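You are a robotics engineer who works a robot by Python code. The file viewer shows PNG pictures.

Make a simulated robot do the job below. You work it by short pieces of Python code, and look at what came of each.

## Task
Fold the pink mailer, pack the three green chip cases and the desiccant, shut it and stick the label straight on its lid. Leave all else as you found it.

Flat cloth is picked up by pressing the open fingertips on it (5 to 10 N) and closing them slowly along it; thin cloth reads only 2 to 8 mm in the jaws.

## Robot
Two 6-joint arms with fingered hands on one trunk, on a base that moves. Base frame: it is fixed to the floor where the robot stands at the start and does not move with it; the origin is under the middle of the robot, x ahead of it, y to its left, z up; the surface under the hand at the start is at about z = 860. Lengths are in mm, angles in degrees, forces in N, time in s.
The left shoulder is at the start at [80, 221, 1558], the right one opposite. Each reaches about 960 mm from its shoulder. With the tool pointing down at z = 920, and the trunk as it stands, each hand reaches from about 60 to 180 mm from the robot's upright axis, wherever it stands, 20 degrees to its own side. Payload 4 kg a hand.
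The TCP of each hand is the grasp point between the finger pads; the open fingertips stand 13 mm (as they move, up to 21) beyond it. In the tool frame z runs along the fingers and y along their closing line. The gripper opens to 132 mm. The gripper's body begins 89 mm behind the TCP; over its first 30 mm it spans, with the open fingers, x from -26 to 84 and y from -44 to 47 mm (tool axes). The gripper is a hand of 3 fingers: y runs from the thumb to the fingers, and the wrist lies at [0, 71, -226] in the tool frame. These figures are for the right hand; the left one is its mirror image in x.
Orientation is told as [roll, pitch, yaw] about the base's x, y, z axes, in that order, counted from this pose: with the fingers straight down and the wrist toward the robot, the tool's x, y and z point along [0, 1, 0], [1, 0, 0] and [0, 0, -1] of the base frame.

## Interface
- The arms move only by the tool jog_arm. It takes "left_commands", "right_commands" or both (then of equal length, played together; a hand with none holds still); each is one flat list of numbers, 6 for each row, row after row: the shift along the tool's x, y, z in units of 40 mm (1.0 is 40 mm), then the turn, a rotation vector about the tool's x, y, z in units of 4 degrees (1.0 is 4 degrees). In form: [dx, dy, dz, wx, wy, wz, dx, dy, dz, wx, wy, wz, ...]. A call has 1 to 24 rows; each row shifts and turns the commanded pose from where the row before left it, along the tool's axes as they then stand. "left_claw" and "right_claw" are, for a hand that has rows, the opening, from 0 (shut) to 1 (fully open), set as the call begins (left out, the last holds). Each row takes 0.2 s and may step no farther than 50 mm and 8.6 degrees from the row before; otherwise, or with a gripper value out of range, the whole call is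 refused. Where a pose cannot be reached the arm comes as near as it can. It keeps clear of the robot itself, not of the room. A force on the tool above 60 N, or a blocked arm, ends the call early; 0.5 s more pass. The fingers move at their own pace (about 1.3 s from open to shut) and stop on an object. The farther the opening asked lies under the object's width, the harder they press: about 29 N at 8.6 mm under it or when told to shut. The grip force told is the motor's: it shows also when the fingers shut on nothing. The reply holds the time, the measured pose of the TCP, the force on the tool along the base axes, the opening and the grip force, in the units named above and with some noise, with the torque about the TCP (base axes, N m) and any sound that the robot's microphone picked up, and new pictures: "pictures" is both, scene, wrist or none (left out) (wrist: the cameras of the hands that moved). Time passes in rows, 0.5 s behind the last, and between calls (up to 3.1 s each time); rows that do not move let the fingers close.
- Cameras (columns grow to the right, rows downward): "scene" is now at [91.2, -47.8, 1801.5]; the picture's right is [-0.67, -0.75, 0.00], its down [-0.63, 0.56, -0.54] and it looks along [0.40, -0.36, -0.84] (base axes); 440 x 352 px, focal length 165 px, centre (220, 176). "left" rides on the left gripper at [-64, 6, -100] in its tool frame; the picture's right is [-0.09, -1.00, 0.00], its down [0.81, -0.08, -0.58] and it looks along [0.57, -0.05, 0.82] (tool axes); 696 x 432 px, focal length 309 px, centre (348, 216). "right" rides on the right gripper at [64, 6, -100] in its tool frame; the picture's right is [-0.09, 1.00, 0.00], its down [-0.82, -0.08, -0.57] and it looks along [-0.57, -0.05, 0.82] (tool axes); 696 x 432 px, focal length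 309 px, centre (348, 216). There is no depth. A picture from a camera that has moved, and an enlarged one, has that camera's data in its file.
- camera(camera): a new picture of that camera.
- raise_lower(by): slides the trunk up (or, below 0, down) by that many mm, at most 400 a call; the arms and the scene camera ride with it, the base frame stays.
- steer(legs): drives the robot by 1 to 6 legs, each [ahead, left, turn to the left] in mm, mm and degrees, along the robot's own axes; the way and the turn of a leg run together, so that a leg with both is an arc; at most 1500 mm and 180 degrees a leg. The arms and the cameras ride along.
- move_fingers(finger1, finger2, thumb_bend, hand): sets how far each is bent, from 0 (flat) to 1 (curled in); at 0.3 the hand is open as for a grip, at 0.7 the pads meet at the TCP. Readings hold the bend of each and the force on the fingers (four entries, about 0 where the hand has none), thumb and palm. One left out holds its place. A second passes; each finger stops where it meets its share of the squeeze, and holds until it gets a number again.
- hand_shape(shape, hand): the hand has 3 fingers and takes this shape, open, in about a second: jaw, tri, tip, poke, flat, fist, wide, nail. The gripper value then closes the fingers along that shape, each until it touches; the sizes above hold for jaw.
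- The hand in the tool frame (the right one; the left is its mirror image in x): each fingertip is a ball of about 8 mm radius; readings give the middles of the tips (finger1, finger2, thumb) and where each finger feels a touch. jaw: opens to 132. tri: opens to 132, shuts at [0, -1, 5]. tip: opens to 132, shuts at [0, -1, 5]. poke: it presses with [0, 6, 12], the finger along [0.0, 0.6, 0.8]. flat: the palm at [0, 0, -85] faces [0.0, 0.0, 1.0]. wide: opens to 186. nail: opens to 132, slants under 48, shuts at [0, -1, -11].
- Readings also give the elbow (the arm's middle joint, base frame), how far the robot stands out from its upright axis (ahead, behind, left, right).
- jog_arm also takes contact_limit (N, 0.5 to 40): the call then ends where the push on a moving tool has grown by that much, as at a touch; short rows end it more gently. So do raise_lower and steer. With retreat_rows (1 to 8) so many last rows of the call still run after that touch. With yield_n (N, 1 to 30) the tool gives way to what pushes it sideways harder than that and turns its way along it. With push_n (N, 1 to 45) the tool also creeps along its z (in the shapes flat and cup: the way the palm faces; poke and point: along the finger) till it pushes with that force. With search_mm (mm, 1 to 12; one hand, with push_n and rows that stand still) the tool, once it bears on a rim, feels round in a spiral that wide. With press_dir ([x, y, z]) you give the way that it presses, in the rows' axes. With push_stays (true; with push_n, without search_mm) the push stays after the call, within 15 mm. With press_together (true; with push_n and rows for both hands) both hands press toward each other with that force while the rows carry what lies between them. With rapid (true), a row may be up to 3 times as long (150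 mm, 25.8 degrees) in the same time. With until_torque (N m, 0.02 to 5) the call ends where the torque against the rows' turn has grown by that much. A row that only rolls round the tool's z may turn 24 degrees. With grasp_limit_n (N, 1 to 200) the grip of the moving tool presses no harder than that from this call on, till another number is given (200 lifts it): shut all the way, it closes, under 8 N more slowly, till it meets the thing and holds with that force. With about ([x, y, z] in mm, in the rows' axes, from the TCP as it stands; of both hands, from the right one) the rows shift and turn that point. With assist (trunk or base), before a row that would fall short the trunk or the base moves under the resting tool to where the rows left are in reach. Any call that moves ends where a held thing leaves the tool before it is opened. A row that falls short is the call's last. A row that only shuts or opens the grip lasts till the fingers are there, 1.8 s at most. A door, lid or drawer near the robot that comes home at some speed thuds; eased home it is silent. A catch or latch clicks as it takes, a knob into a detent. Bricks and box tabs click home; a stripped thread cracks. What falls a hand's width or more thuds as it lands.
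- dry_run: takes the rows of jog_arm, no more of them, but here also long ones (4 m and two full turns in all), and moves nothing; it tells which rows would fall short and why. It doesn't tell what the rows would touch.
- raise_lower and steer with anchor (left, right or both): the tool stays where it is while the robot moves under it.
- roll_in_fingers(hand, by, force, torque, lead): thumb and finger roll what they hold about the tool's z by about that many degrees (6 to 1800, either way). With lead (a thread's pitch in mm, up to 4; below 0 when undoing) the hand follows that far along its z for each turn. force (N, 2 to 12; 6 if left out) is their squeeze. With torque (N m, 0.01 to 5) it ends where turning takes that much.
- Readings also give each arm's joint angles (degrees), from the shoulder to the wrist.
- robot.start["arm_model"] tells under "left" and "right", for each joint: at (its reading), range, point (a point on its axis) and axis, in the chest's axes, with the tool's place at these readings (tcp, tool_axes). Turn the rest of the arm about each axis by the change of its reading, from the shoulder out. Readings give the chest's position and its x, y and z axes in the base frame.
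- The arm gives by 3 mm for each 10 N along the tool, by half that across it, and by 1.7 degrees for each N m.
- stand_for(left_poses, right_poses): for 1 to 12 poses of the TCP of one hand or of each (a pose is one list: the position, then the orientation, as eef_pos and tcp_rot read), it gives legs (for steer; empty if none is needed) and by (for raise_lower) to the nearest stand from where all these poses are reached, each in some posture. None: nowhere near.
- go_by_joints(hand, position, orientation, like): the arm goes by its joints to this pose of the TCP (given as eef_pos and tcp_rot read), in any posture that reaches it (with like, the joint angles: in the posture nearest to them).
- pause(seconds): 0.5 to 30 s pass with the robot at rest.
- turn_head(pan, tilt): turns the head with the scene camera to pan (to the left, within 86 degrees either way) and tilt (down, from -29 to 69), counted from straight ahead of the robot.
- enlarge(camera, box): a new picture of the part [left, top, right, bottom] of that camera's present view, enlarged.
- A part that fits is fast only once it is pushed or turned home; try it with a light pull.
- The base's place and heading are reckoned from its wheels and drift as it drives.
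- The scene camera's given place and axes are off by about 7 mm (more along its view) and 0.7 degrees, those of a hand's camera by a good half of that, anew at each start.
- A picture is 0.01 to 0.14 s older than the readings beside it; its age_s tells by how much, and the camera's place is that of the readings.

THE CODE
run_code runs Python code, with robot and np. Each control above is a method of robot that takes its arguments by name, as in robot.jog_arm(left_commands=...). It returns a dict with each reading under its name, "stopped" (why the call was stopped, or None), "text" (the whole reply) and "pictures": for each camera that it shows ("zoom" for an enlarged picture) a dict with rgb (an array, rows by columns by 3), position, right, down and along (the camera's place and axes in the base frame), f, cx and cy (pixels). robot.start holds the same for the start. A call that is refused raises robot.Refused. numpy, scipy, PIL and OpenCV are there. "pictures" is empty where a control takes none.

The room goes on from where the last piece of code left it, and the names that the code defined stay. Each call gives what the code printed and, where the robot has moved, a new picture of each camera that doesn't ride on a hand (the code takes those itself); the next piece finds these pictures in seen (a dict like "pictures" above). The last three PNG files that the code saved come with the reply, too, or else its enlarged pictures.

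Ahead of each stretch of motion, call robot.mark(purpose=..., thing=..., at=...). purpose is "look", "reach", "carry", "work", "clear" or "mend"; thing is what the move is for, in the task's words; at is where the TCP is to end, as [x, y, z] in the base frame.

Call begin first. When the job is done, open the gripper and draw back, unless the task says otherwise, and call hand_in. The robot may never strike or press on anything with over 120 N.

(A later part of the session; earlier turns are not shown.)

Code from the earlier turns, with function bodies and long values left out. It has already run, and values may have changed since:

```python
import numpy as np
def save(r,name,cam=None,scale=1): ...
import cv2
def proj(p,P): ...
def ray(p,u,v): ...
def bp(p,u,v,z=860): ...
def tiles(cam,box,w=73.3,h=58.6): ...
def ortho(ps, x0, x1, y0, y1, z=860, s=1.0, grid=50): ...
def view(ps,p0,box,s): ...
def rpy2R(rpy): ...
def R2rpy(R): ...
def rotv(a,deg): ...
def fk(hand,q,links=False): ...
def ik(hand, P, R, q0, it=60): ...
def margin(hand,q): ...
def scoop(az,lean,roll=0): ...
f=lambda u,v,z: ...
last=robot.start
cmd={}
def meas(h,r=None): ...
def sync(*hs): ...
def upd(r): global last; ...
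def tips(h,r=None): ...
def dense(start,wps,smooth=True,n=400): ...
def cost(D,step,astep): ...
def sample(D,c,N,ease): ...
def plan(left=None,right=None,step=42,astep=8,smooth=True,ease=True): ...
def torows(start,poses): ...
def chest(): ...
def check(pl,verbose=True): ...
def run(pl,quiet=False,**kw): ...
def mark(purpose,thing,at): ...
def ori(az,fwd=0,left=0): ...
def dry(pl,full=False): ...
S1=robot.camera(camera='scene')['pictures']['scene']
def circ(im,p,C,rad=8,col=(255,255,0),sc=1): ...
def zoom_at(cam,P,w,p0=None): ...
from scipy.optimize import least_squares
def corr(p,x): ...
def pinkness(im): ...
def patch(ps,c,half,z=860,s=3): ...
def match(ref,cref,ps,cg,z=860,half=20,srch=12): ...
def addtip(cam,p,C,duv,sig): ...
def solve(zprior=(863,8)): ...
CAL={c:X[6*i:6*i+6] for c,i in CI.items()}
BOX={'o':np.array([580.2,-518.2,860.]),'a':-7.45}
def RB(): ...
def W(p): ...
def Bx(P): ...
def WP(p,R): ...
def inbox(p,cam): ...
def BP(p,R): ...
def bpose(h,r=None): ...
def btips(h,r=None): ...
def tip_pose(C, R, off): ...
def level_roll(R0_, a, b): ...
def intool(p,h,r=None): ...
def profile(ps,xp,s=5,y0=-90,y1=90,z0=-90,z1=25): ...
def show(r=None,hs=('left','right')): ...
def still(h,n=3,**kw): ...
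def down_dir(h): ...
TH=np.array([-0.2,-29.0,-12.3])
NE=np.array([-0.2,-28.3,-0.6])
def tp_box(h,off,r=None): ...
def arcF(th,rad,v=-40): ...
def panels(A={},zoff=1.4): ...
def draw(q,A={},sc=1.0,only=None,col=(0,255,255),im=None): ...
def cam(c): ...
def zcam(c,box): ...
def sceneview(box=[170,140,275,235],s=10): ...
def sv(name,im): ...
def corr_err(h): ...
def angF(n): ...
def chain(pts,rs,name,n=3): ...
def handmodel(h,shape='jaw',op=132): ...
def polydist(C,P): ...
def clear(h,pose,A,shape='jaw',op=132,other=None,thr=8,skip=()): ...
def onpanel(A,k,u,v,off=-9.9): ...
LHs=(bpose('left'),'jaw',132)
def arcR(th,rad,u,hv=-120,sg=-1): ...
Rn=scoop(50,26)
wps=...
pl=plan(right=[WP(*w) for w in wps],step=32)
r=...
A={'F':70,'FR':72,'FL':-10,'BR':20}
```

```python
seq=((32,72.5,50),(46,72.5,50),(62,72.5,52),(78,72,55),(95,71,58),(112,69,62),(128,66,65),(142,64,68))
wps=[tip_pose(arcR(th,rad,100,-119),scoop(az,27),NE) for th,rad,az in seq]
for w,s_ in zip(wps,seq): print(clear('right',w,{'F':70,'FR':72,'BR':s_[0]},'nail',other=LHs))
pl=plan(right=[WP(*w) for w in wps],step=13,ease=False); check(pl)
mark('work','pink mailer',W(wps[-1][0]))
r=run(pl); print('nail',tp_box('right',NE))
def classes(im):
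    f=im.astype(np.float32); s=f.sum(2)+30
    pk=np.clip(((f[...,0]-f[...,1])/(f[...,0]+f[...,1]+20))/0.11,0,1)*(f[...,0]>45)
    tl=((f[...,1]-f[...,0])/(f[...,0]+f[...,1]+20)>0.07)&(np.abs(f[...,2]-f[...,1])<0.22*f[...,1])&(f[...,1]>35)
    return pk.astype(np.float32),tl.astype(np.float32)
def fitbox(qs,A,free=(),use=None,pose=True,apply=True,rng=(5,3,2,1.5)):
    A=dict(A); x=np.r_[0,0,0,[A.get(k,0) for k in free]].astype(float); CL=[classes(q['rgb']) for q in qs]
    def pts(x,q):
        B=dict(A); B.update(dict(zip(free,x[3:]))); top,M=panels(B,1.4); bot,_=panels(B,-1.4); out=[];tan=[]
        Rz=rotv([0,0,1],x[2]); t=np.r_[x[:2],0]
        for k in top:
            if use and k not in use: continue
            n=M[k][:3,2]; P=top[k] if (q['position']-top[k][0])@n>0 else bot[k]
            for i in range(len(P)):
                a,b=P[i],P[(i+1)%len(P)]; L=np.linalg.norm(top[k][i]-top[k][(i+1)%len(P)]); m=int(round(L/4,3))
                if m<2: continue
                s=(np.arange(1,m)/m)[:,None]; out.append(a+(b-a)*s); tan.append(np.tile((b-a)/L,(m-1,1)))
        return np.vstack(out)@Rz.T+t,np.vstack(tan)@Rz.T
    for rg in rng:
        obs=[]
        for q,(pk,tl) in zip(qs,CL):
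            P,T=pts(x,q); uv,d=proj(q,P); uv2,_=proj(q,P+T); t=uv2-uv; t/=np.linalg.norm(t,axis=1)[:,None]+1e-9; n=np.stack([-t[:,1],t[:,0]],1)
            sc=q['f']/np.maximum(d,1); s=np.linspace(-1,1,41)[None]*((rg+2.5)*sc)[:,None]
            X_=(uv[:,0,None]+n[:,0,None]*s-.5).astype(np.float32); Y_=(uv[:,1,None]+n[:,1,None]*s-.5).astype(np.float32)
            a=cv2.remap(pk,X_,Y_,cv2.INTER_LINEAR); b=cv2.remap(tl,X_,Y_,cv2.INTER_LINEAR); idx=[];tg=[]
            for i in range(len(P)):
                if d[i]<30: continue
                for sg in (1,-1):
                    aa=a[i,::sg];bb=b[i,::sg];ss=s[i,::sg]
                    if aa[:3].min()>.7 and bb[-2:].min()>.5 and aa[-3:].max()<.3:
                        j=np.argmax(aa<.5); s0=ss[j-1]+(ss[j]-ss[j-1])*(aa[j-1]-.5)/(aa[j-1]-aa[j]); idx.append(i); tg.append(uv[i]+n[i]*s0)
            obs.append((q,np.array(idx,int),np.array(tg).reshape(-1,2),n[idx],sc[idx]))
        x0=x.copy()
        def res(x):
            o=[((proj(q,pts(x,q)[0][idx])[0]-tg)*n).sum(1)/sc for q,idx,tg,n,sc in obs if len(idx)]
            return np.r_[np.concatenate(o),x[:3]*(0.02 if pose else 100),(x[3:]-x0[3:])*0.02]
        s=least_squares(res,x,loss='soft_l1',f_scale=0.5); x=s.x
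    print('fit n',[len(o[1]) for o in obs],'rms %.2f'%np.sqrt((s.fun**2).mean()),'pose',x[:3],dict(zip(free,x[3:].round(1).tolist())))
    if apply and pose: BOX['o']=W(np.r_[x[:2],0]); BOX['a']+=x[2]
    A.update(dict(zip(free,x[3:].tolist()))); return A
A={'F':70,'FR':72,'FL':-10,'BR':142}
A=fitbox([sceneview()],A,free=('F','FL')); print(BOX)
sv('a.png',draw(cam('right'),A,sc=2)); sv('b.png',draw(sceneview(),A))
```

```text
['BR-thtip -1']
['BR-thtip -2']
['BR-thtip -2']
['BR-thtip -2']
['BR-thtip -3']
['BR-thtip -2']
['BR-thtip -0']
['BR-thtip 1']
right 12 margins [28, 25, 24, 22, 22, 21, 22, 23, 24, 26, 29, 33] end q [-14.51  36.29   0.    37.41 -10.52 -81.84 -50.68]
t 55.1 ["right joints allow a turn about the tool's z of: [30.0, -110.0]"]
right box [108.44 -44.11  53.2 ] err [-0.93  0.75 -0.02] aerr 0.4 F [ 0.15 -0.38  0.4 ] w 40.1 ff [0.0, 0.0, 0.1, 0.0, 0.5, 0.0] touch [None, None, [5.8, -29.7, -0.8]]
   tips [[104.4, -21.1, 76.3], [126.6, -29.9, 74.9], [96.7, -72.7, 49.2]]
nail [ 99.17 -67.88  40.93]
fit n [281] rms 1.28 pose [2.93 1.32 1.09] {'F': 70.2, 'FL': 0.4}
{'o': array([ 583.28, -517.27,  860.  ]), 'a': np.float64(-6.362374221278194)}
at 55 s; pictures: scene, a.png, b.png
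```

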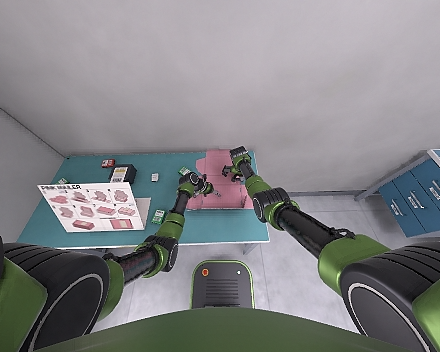

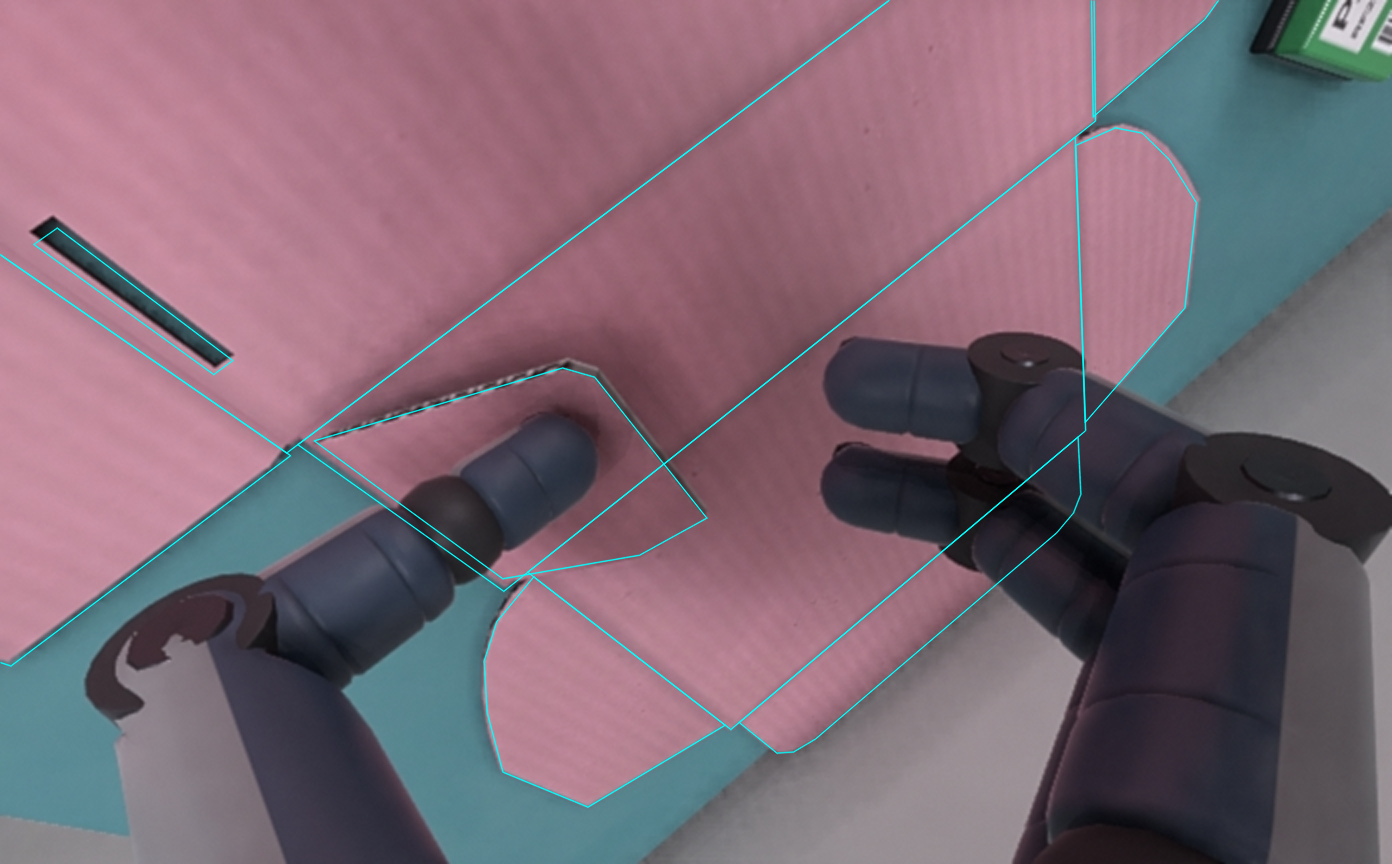

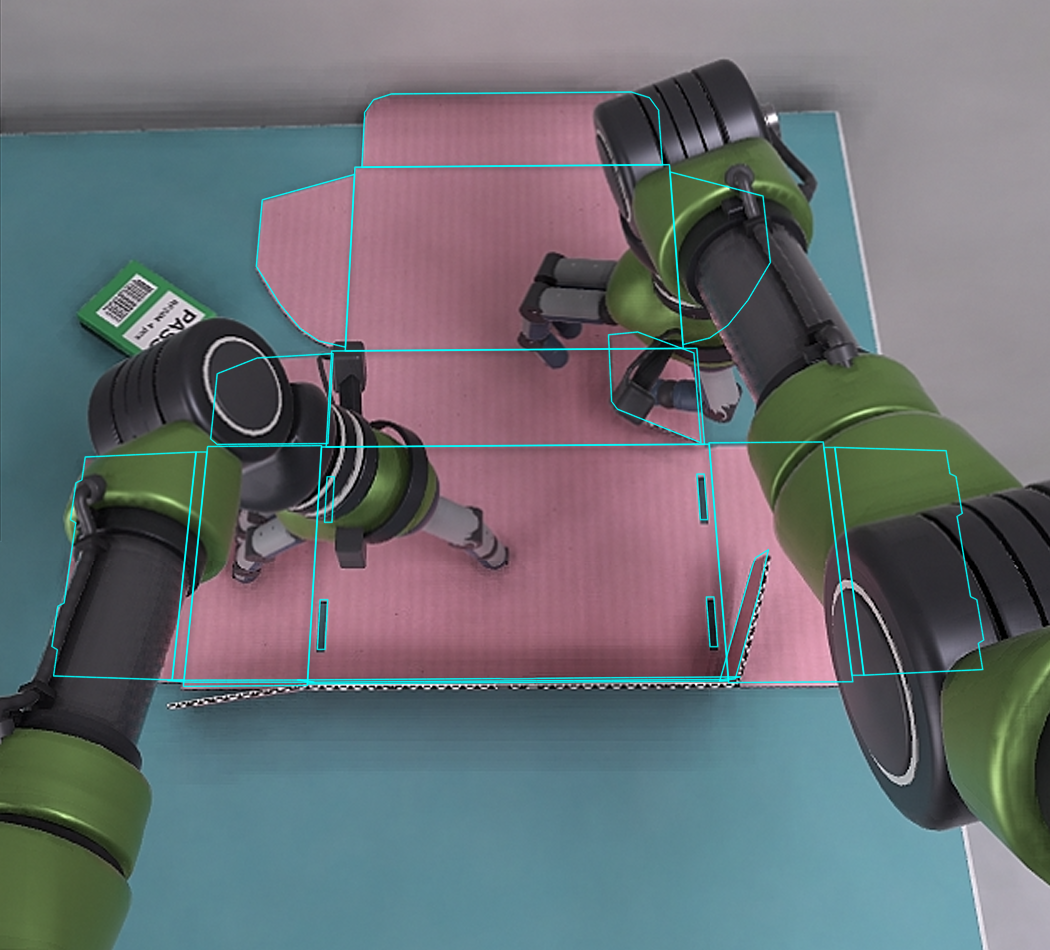

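```python
FLAT=['base','lid','T','DL','DR','BL','SL','IL','SR','IR','slotL0','slotL1','slotR0','slotR1']
A={'F':70,'FR':72,'FL':-10,'BR':142}
fitbox([sceneview(),cam('right'),cam('left')],A,use=FLAT); print(BOX)
LHs=(bpose('left'),'jaw',132); sync('right')
A1={'F':70,'FR':72,'FL':-10,'BR':72}
Rs=scoop(85,40)
wps=[tip_pose((82,-105,72),scoop(72,30),TH),tip_pose((40,-165,78),scoop(78,34),TH),tip_pose((10,-268,42),scoop(84,39),TH),tip_pose((5,-293,2),Rs,TH),tip_pose((5,-284,-13),Rs,TH),tip_pose((5,-263,-12),Rs,TH)]
plA=plan(right=[WP(*w) for w in wps],step=30); check(plA)
for p_,r_ in plA['right']: print(clear('right',(Bx(p_),RB().T@r_),A1,'nail',other=LHs))
wps2=[]
for al,be,le in ((8,4,40),(25,12,41),(45,18,42),(65,22,42),(83,25,42),(99,27,42)):
    A2=dict(A1,SR=al,IR=be); w=tip_pose(onpanel(A2,'IR',5,-259),scoop(85,le),TH); wps2.append(w)
    print(al,w[0]+w[1]@TH,clear('right',w,A2,'nail',other=LHs))
pl=plan(right=[WP(*w) for w in wps+wps2],step=30); check(pl)
```

```text
fit n [145, 131, 44] rms 1.22 pose [-1.32  0.11  0.05] {}
{'o': array([ 581.97, -517.01,  860.  ]), 'a': np.float64(-6.30949923054127)}
right 12 margins [29, 26, 25, 24, 24, 26, 28, 31, 35, 41, 43, 42] end q [ 11.95  19.09   0.    52.95  -0.06 -72.09 -97.49]
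['BR-th 4']
['BR-th 6']
[]
[]
[]
[]
[]
[]
[]
['table-th -10']
['IR-thtip 4', 'table-th -21']
['IR-th 2', 'table-th -21']
8 [   5.   -259.04   14.43] ['IR-thtip -0']
25 [   5.   -246.04   60.95] ['IR-thtip -0']
45 [   5.   -213.52  103.09] ['IR-thtip -0']
65 [   5.   -169.31  128.66] ['IR-thtip -0']
83 [   5.   -124.65  136.09] ['IR-thtip -0']
99 [  5.   -85.58 130.18] ['IR-thtip -0']
right 21 margins [29, 26, 25, 24, 24, 26, 28, 31, 35, 41, 43, 37, 32, 27, 22, 19, 17, 15, 15, 16, 16] end q [ -8.89  13.02   0.    85.49   1.93 -98.12 -76.4 ]
at 55 s; pictures: 215_zoom.png, 216_zoom.png, 217_zoom.png
```

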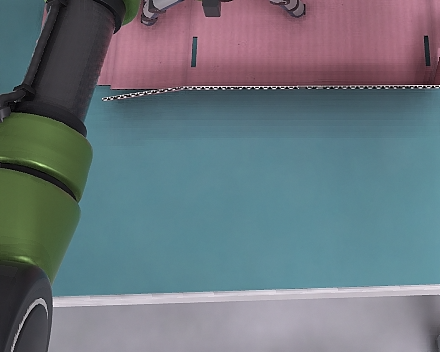

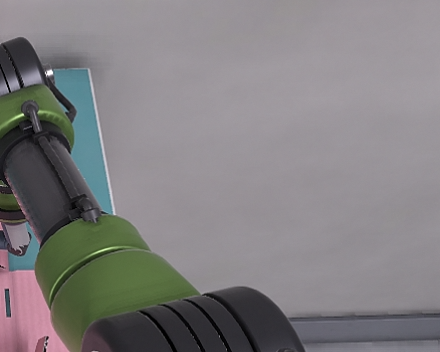

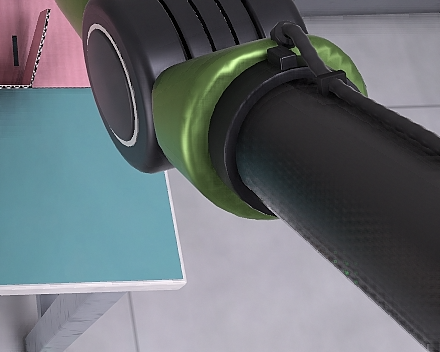

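```python
mark('reach','pink mailer',W(wps[-1][0]))
r=run(plA,quiet=True)
mark('work','pink mailer',W(wps2[-1][0]))
r=run(plan(right=[WP(*w) for w in wps2],step=24)); show(r,['left'])
A={'F':70,'FR':95,'FL':-10,'BR':72,'SR':99,'IR':27}
sv('a.png',draw(cam('right'),A,sc=2)); sv('b.png',draw(sceneview(),A)); sv('c.png',draw(cam('left'),A,sc=2))
```

```text
t 61.4 ["right joints allow a turn about the tool's z of: [30.0, -90.0]"]
right box [  5.23 -56.15 139.8 ] err [-2.17 -0.26 -0.65] aerr 0.5 F [-0.41 -1.76  1.8 ] w 39.6 ff [0.0, 0.0, 0.0, 0.0, 1.9, 0.1] touch [None, None, [5.5, -28.0, -1.8]]
   tips [[-5.8, -41.6, 167.1], [18.0, -43.6, 165.9], [2.9, -84.6, 129.5]]
t 61.4 ["right joints allow a turn about the tool's z of: [30.0, -90.0]"]
left box [ 2.   89.57 15.4 ] err [ 1.5  -0.84 -0.1 ] aerr 0.2 F [-0.13  1.19  7.1 ] w 132.2 ff [0.1, 2.3, 0.1, 0.1, 4.5, 0.1] touch [None, [13.1, 75.1, 12.1], [1.4, -75.1, 10.7]]
   tips [[15.5, 163.8, 13.3], [-8.6, 164.0, 9.6], [1.4, 14.9, 10.1]]
at 61 s; pictures: scene, a.png, b.png, c.png
```

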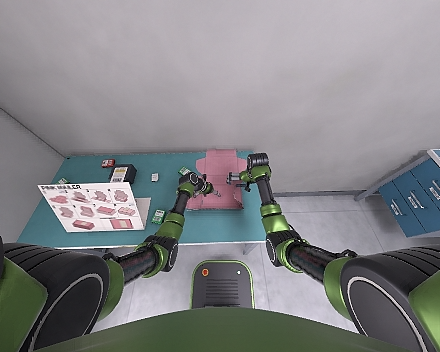

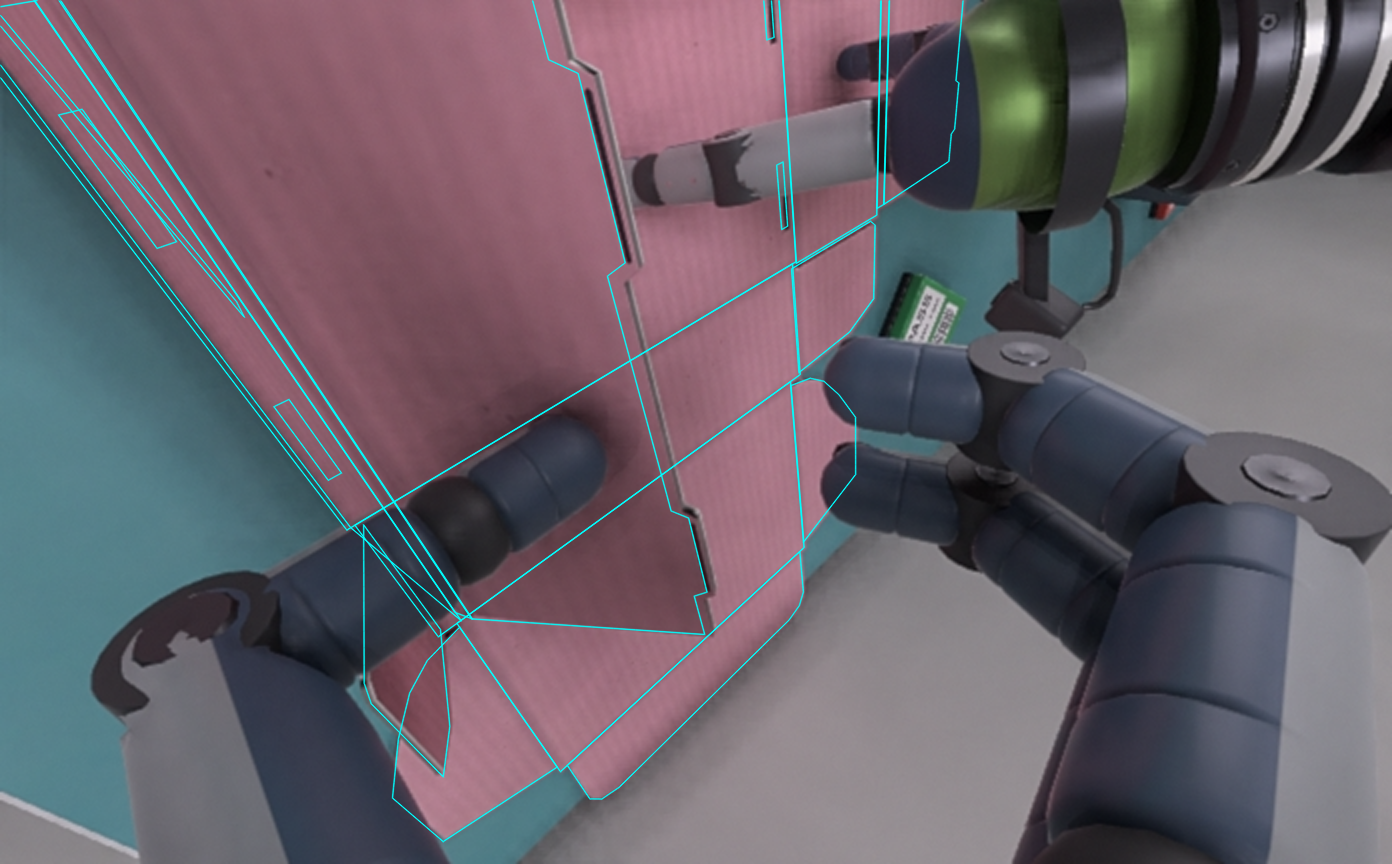

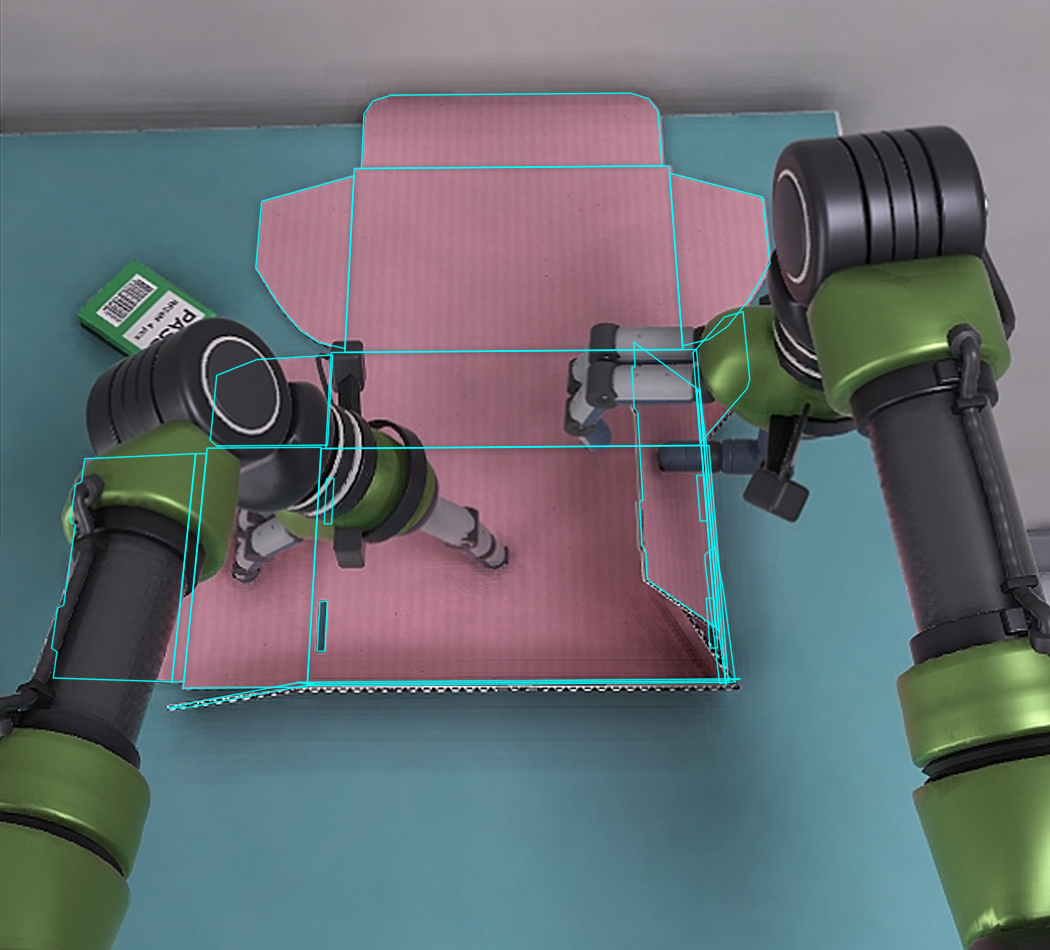

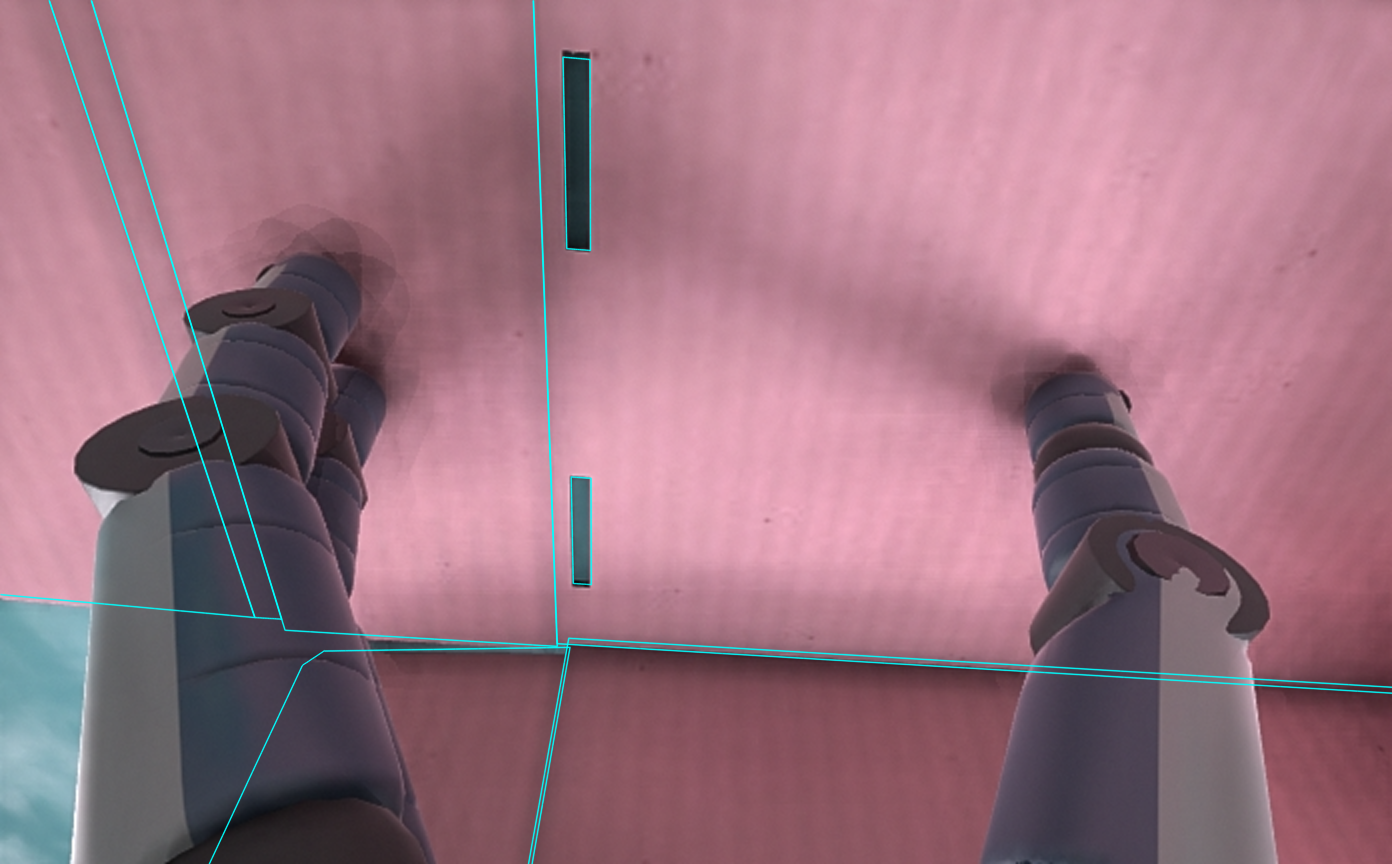

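```python
def armpts(h,pose,q0=None):
    c,Ax=chest(); P,R=WP(*pose); q,e=ik(h,Ax.T@(P-c),Ax.T@R,q0 if q0 is not None else last[h+'_joint angles'])
    _,_,pts,_=fk(h,q,True); Pw=pts@Ax.T+c; wr=P+R@np.array([0,71,-226.])
    C=np.r_[np.linspace(wr,Pw[4],5),np.linspace(Pw[3],Pw[1],4)]
    return Bx(C),np.r_[[55,48,45,48,55],[75,60,60,70]],q
def both(pl,A,shapes,thr=8,only_flag=True):
    N=len(next(iter(pl.values()))); qs={h:None for h in ('left','right')}
    for i in range(N):
        ps={h:((Bx(pl[h][i][0]),RB().T@pl[h][i][1]) if h in pl else bpose(h)) for h in ('left','right')}
        S={}
        for h in ps:
            nm,C,rad=handmodel(h,*shapes[h]); C=ps[h][0]+C@ps[h][1].T; Ca,ra,qs[h]=armpts(h,ps[h],qs[h]); S[h]=(nm+['arm']*len(ra),np.r_[C,Ca],np.r_[rad,ra])
        D=np.linalg.norm(S['left'][1][:,None]-S['right'][1][None],axis=2)-S['left'][2][:,None]-S['right'][2][None]; a,b=np.unravel_index(D.argmin(),D.shape)
        Ai=A(i/(N-1)) if callable(A) else A
        fl={h:clear(h,ps[h],Ai,*shapes[h],thr=thr) for h in pl}
        if not only_flag or D[a,b]<25 or any(fl.values()): print(i,fl,'L-R',S['left'][0][a],S['right'][0][b],int(D[a,b]))
sync('right'); cmd['left']=meas('left')
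A1={'F':70,'FR':72,'FL':-10,'BR':72,'SR':50,'IR':14}
ftR=np.array(robot.start['right_fingertips'])
RR=ori(90,8); low=0 if (RR@ftR[0])[2]<(RR@ftR[1])[2] else 1
RR=level_roll(RR,ftR[low],ftR[2]); holdR=np.array([24,-28,0])+[0,0,2.7+8-(RR@ftR[2])[2]]; print(holdR)
NEL=NE*[-1,1,1]; THL=TH*[-1,1,1]; RnL=scoop(-50,26)
Rw1=[tip_pose((5,-150,133),scoop(85,42),TH),tip_pose((5,-190,150),ori(86,10,34),TH),tip_pose((10,-150,160),ori(88,20,24),TH),((15,-50,130),ori(90,18,8))]
Lw1=[((0,110,90),ori(75,16)),((20,170,105),ori(30,28,0)),((60,205,75),scoop(-22,30))]
pl1=plan(left=[WP(*w) for w in Lw1],right=[WP(*w) for w in Rw1],step=36); check(pl1); both(pl1,A1,{'left':('jaw',132),'right':('nail',39)}); dry(pl1)
print(ortho and [Bx(bp(corr(S1,CAL['scene']),u/7+95,v/7+140,882)).round() for u,v in ((621,181),(580,218),(640,260),(678,222))])
```

```text
[ 24.   -28.    15.68]
left 16 margins [40, 33, 28, 24, 20, 17, 14, 12, 11, 10, 9, 9, 10, 12, 14, 16] end q [  0.89  14.36   0.    75.29  -3.77 -98.98 -22.62]
right 16 margins [16, 16, 16, 16, 16, 15, 16, 17, 18, 20, 19, 18, 17, 16, 16, 16] end q [-27.75  12.13   0.    86.14 -36.24 -98.72 -60.71]
3 {'left': [], 'right': ['IR-th -1']} L-R th f1tip 158
4 {'left': [], 'right': ['IR-th 4']} L-R th f1 188
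every row is in reach
[array([215., 253.,  22.]), array([173., 287.,  22.]), array([126., 226.,  22.]), array([168., 194.,  22.])]
at 61 s; pictures: scene
```

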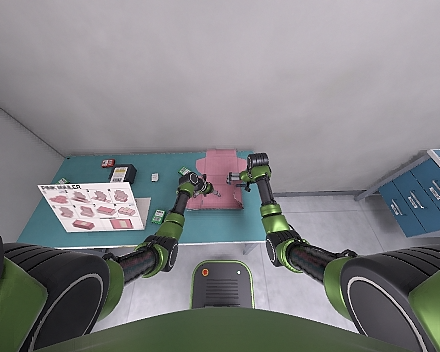

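```python
Rw1=[tip_pose((5,-150,135),scoop(85,42),TH),tip_pose((5,-190,157),ori(86,10,34),TH),tip_pose((10,-150,166),ori(88,20,24),TH),((15,-50,130),ori(90,18,8))]
pl1=plan(left=[WP(*w) for w in Lw1],right=[WP(*w) for w in Rw1],step=36)
mark('reach','pink mailer',W(holdR))
r=run(pl1)
r=upd(robot.hand_shape(shape='nail',hand='left'))
A1=dict(A1); sv('b.png',draw(sceneview(),A1)); sv('a.png',draw(cam('right'),A1,sc=2))
```

```text
t 65.3 ["left joints allow a turn about the tool's z of: [140.0, -190.0]", "right joints allow a turn about the tool's z of: [40.0, -100.0]"]
left box [ 58.8  206.42  73.5 ] err [-1.2   1.42 -1.5 ] aerr 0.3 F [-0.53  0.24  0.3 ] w 131.7 ff [0.0, 0.0, 0.0, 0.1, 0.0, 0.1] touch None
   tips [[116.2, 170.1, 106.4], [125.4, 192.8, 106.2], [0.9, 230.2, 32.4]]
right box [ 16.48 -49.58 128.8 ] err [ 1.48  0.42 -1.2 ] aerr 0.4 F [ 0.06  0.41 -0.2 ] w 39.2 ff [0.1, 0.1, 0.0, 0.1, 0.0, 0.0] touch None
   tips [[1.1, -22.7, 139.8], [24.2, -24.2, 146.1], [13.2, -79.7, 134.7]]
at 66 s; pictures: scene, b.png, a.png
```

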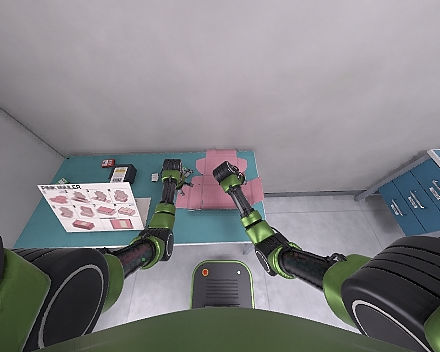

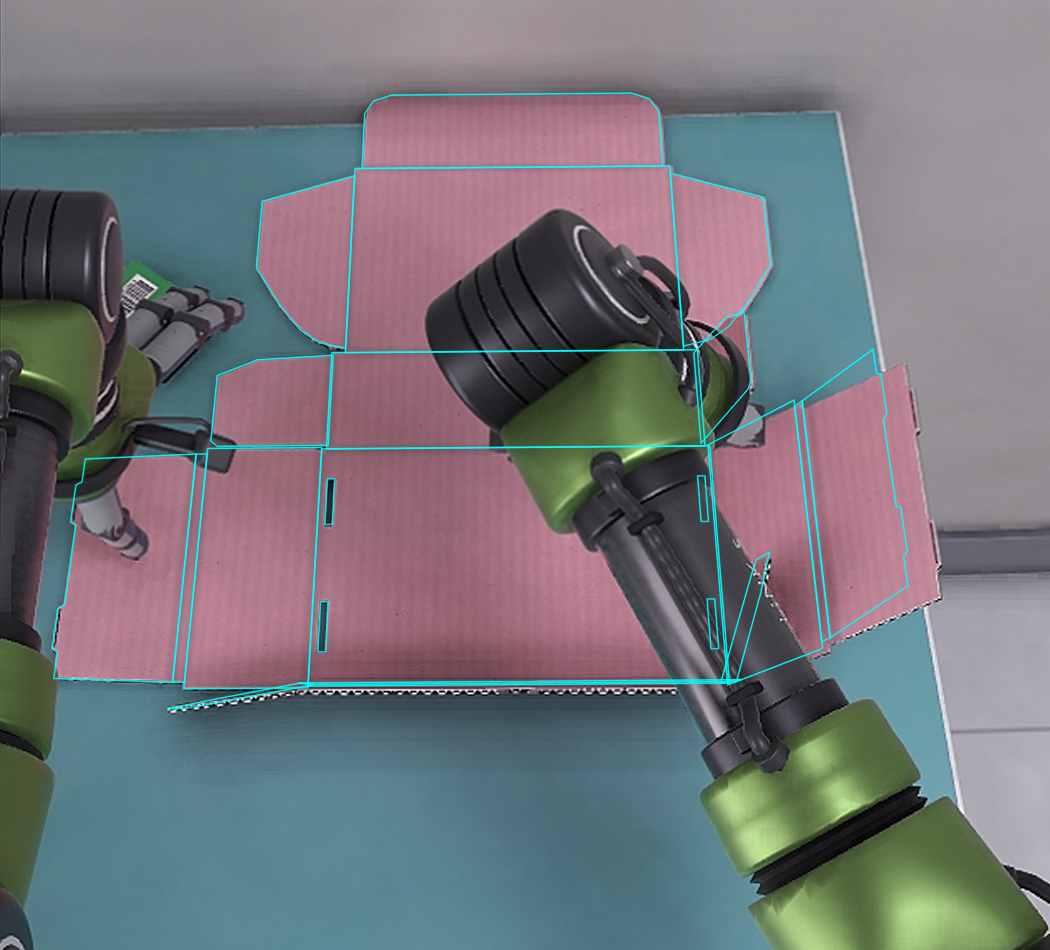

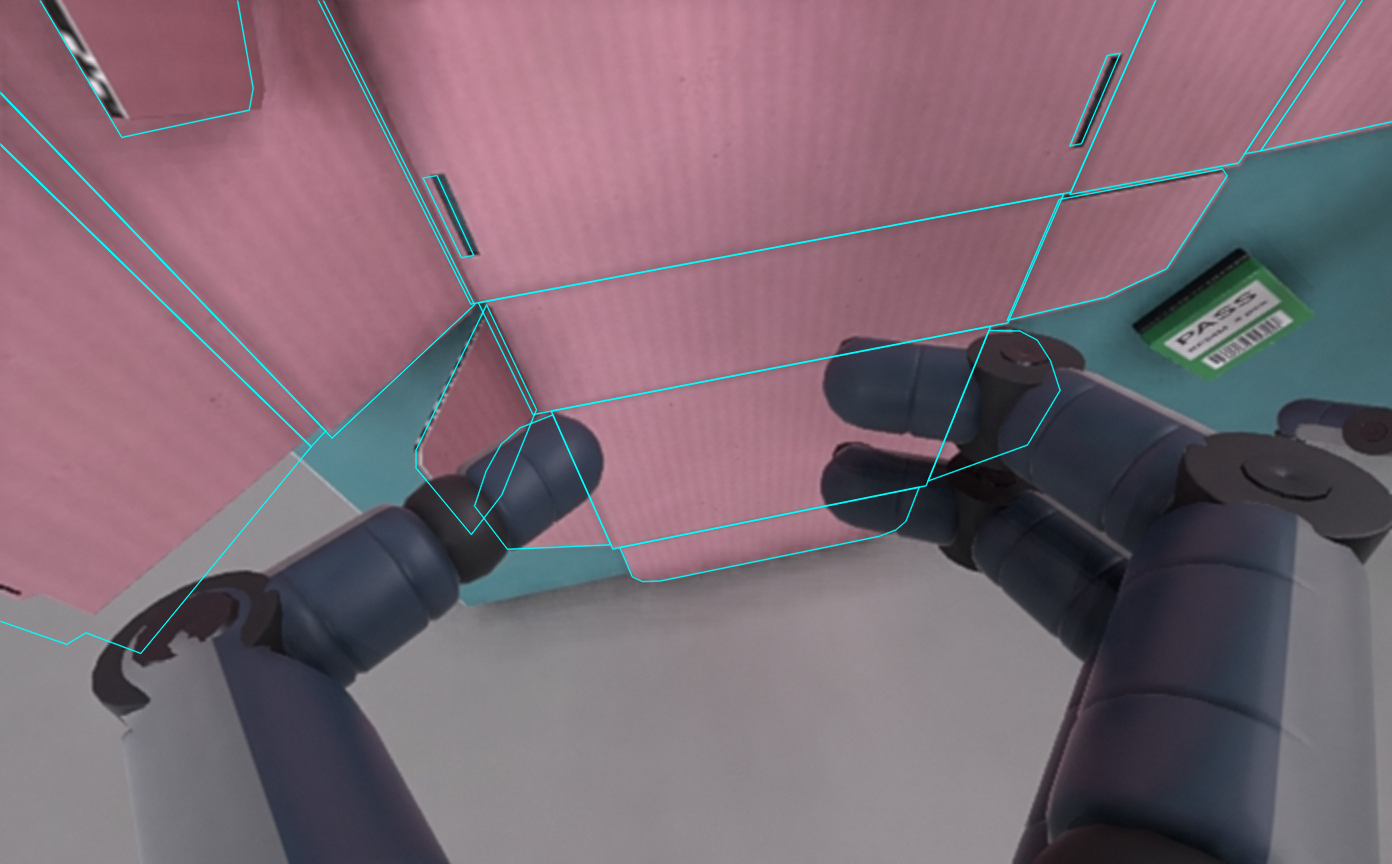

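```python
sync()
A1={'F':68,'FR':72,'FL':-10,'BR':72,'SR':42,'IR':5}
pl2=plan(left=[WP(*tip_pose((80,212,22),scoop(-42,27),NEL)),WP(*tip_pose((98,207,4),RnL,NEL))],right=[WP((22,-32,70),ori(90,11,2)),WP(holdR+[0,0,6],RR)],step=20)
check(pl2); both(pl2,A1,{'left':('nail',39),'right':('jaw',132)}); dry(pl2)
keep=dict(cmd); cmd['left']=pl2['left'][-1]; cmd['right']=pl2['right'][-1]
seqL=((4,72.8,50),(10,72.8,50),(20,72.8,50),(32,72.8,50),(46,72.5,50),(62,72.5,52),(78,72,55),(95,71,55),(112,69,55),(128,66,55),(143,64,55))
wL=[tip_pose(arcR(th,rad,98,120,1),scoop(-az,27),NEL) for th,rad,az in seqL]
pl=plan(left=[WP(*w) for w in wL],right=[cmd['right']],step=25,ease=False); check(pl); both(pl,lambda t:dict(A1,BL=143*t),{'left':('nail',39),'right':('jaw',132)},thr=-100,only_flag=False)
cmd.update(keep)
```

```text
left 7 margins [17, 19, 22, 26, 30, 34, 31] end q [ -0.16  34.9    0.    33.3  -10.79 -77.7  -46.1 ]
right 7 margins [16, 16, 17, 19, 22, 24, 25] end q [-30.2   27.44   0.    45.65 -36.78 -89.03 -51.57]
6 {'left': [], 'right': ['base-thtip 5']} L-R arm arm 80
every row is in reach
left 8 margins [33, 28, 24, 22, 21, 22, 25, 30] end q [-13.88  34.74   0.    40.17  -8.41 -84.95 -39.08]
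right 8 margins [25, 25, 25, 25, 25, 25, 25, 25] end q [-30.2   27.44   0.    45.65 -36.78 -89.03 -51.57]
0 {'left': [], 'right': []} L-R arm arm 70
1 {'left': [], 'right': []} L-R arm arm 67
2 {'left': [], 'right': []} L-R cable arm 56
3 {'left': [], 'right': []} L-R cable arm 37
4 {'left': [], 'right': []} L-R cable arm 19
5 {'left': [], 'right': []} L-R cable arm 6
6 {'left': [], 'right': []} L-R arm arm 2
7 {'left': [], 'right': []} L-R arm arm -14
at 66 s; pictures: scene
```

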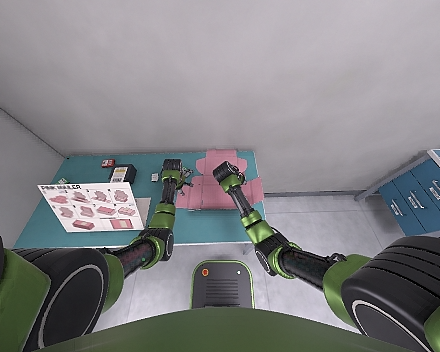

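```python
holdR=np.array([20,-33,holdR[2]])
pl2=plan(left=[WP(*tip_pose((80,212,22),scoop(-42,27),NEL)),WP(*tip_pose((98,207,4),RnL,NEL))],right=[WP((19,-36,70),ori(90,11,2)),WP(holdR+[0,0,6],RR)],step=20)
both(pl2,A1,{'left':('nail',39),'right':('jaw',132)})
keep=dict(cmd); cmd['left']=pl2['left'][-1]; cmd['right']=pl2['right'][-1]
seqL=((4,72.8,50,26),(10,72.8,50,26),(20,72.8,50,27),(32,72.8,51,29),(46,72.5,54,33),(62,72.5,59,38),(78,72,65,43),(95,70,71,47),(112,67,77,50),(128,64,82,51),(141,62,85,52))
wL=[tip_pose(arcR(th,rad,98,120,1),scoop(-az,le),NEL) for th,rad,az,le in seqL]
for w,s_ in zip(wL,seqL): print(s_[0],clear('left',w,dict(A1,BL=s_[0]),'nail'))
pl=plan(left=[WP(*w) for w in wL],right=[cmd['right']],step=25,ease=False); check(pl); both(pl,lambda t:dict(A1,BL=143*t),{'left':('nail',39),'right':('jaw',132)},thr=-100,only_flag=False)
cmd.update(keep)
```

```text
6 {'left': [], 'right': ['base-thtip 5']} L-R arm arm 86
4 ['BL-thtip 0']
10 ['BL-thtip 0']
20 ['BL-thtip -0']
32 ['BL-thtip -1']
46 ['BL-thtip -2']
62 ['BL-thtip -2']
78 ['BL-thtip -1']
95 ['BL-thtip -1']
112 ['BL-thtip 1']
128 ['BL-thtip 2']
141 ['BL-thtip 1']
left 8 margins [33, 28, 27, 28, 31, 34, 38, 36] end q [ -2.96  32.65   0.    38.69  12.67 -70.04 -85.68]
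right 8 margins [25, 25, 25, 25, 25, 25, 25, 25] end q [-29.93  25.98   0.    48.05 -36.85 -89.62 -52.34]
0 {'left': [], 'right': []} L-R arm arm 74
1 {'left': [], 'right': []} L-R arm arm 76
2 {'left': [], 'right': []} L-R cable arm 73
3 {'left': [], 'right': []} L-R cable arm 67
4 {'left': [], 'right': []} L-R cable arm 64
5 {'left': [], 'right': []} L-R cable arm 62
6 {'left': [], 'right': []} L-R f1tip f2 65
7 {'left': [], 'right': []} L-R f1tip f2 51
at 66 s; pictures: none, as the robot has not moved
```

```python
mark('reach','pink mailer',W(holdR))
r=run(pl2,left_claw=0.3,right_claw=1.0); print(r['left_fingertips'])
r=upd(robot.hand_shape(shape='jaw',hand='right'))
sync('right')
mark('work','pink mailer',W(holdR))
r=run(plan(right=[WP(holdR+[0,0,-1],RR)],step=4,ease=False),quiet=True)
r=still('right',4,push_n=12,push_stays=True,press_dir=down_dir('right')); show()
print('nail',tp_box('left',NEL))
sv('a.png',draw(cam('left'),A1,sc=2))
```

```text
t 68.9 ["left joints allow a turn about the tool's z of: [100.0, -20.0]", "right joints allow a turn about the tool's z of: [240.0, -100.0]"]
left box [115.08 187.9   15.8 ] err [ 0.71  0.71 -0.07] aerr 0.3 F [ 0.3  -0.87 -0.3 ] w 39.4 ff [0.0, 0.0, 0.0, 0.1, 0.0, 0.0] touch None
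   tips [[119.1, 164.8, 37.1], [136.9, 181.0, 38.0], [94.9, 211.0, 14.5]]
right box [ 20.13 -33.48  21.5 ] err [ 0.13 -0.48 -0.18] aerr 0.4 F [-0.28 -1.14 -0.4 ] w 131.2 ff [0.0, 0.0, 0.0, 0.0, 0.0, 0.0] touch None
   tips [[8.1, 40.7, 16.8], [32.6, 41.0, 20.2], [21.0, -108.0, 15.4]]
[[-11.7, 27.5, -10.4], [12.3, 27.1, -11.5], [-0.5, -28.2, -12.2]]
t 72.0 ["right joints allow a turn about the tool's z of: [240.0, -110.0]"]
left box [114.   186.67  17.5 ] err [-0.36 -0.51  1.63] aerr 0.3 F [ 0.05 -0.19 -0.1 ] w 39.6 ff [0.0, 0.1, 0.1, 0.0, 0.0, 0.0] touch None
   tips [[118.1, 163.6, 38.8], [135.9, 179.8, 39.7], [93.8, 209.8, 16.2]]
right box [ 19.43 -31.75  14.8 ] err [-0.57  1.25  0.12] aerr 0.5 F [-1.29 -0.85 10.02] w 131.4 ff [7.3, 0.0, 0.0, 0.0, 5.7, 0.0] touch [[15.2, 79.5, 10.5], None, [1.2, -76.4, 10.9]]
   tips [[7.4, 43.1, 8.9], [31.7, 42.8, 12.6], [20.2, -107.0, 9.3]]
nail [ 97.57 206.48   5.72]
at 72 s; pictures: scene, a.png
```

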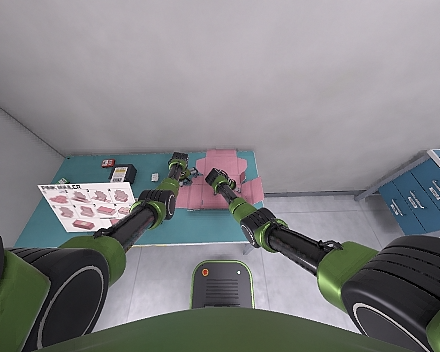

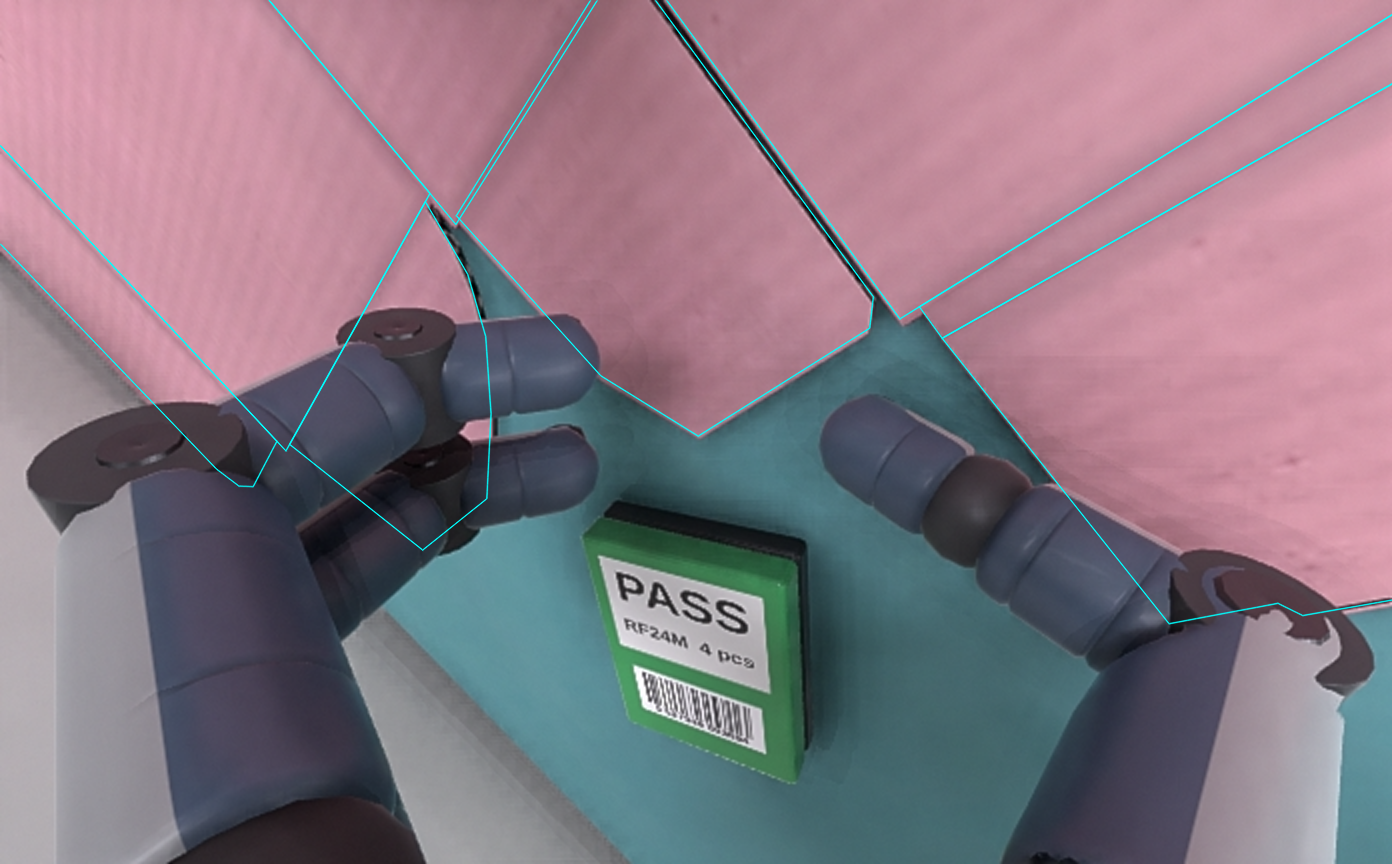

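```python
sync('left')
mark('work','pink mailer',W(tip_pose(arcR(20,73,98,120,1),RnL,NEL)[0]))
r=run(plan(left=[WP(*tip_pose(p,RnL,NEL)) for p in ((98,203,-1.2),(98,193.6,-1.2))],step=4,ease=False,smooth=False))
print('nail',tp_box('left',NEL))
if r['left_finger forces'][4]>2:
    r=run(plan(left=[WP(*tip_pose(arcR(th,73.0,98,120,1),RnL,NEL)) for th in (4,10,20)],step=6,ease=False))
    print('nail',tp_box('left',NEL))
sv('a.png',draw(cam('left'),dict(A1,BL=20),sc=2))
```

```text
t 73.5 ["left joints allow a turn about the tool's z of: [100.0, -10.0]"]
left box [115.01 178.43  11.2 ] err [0.65 4.65 0.53] aerr 0.3 F [-0.87  6.95  6.4 ] w 40.6 ff [0.0, 0.0, 0.1, 0.0, 10.0, 0.0] touch [None, None, [-2.6, -29.2, -2.2]]
   tips [[119.1, 155.4, 32.5], [136.9, 171.6, 33.4], [94.8, 201.5, 9.9]]
nail [ 98.56 198.2   -0.62]
t 75.1 ["left joints allow a turn about the tool's z of: [110.0, -50.0]"]
left box [113.74 172.66  38.9 ] err [-0.62  3.87  0.57] aerr 0.2 F [-0.33 10.23  2.3 ] w 40.7 ff [0.1, 0.0, 0.1, 0.1, 11.3, 0.0] touch [None, None, [-5.0, -28.5, -1.5]]
   tips [[117.7, 149.6, 60.2], [135.6, 165.7, 61.0], [93.7, 195.9, 37.6]]
nail [ 97.38 192.53  27.12]
at 75 s; pictures: scene, a.png
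```

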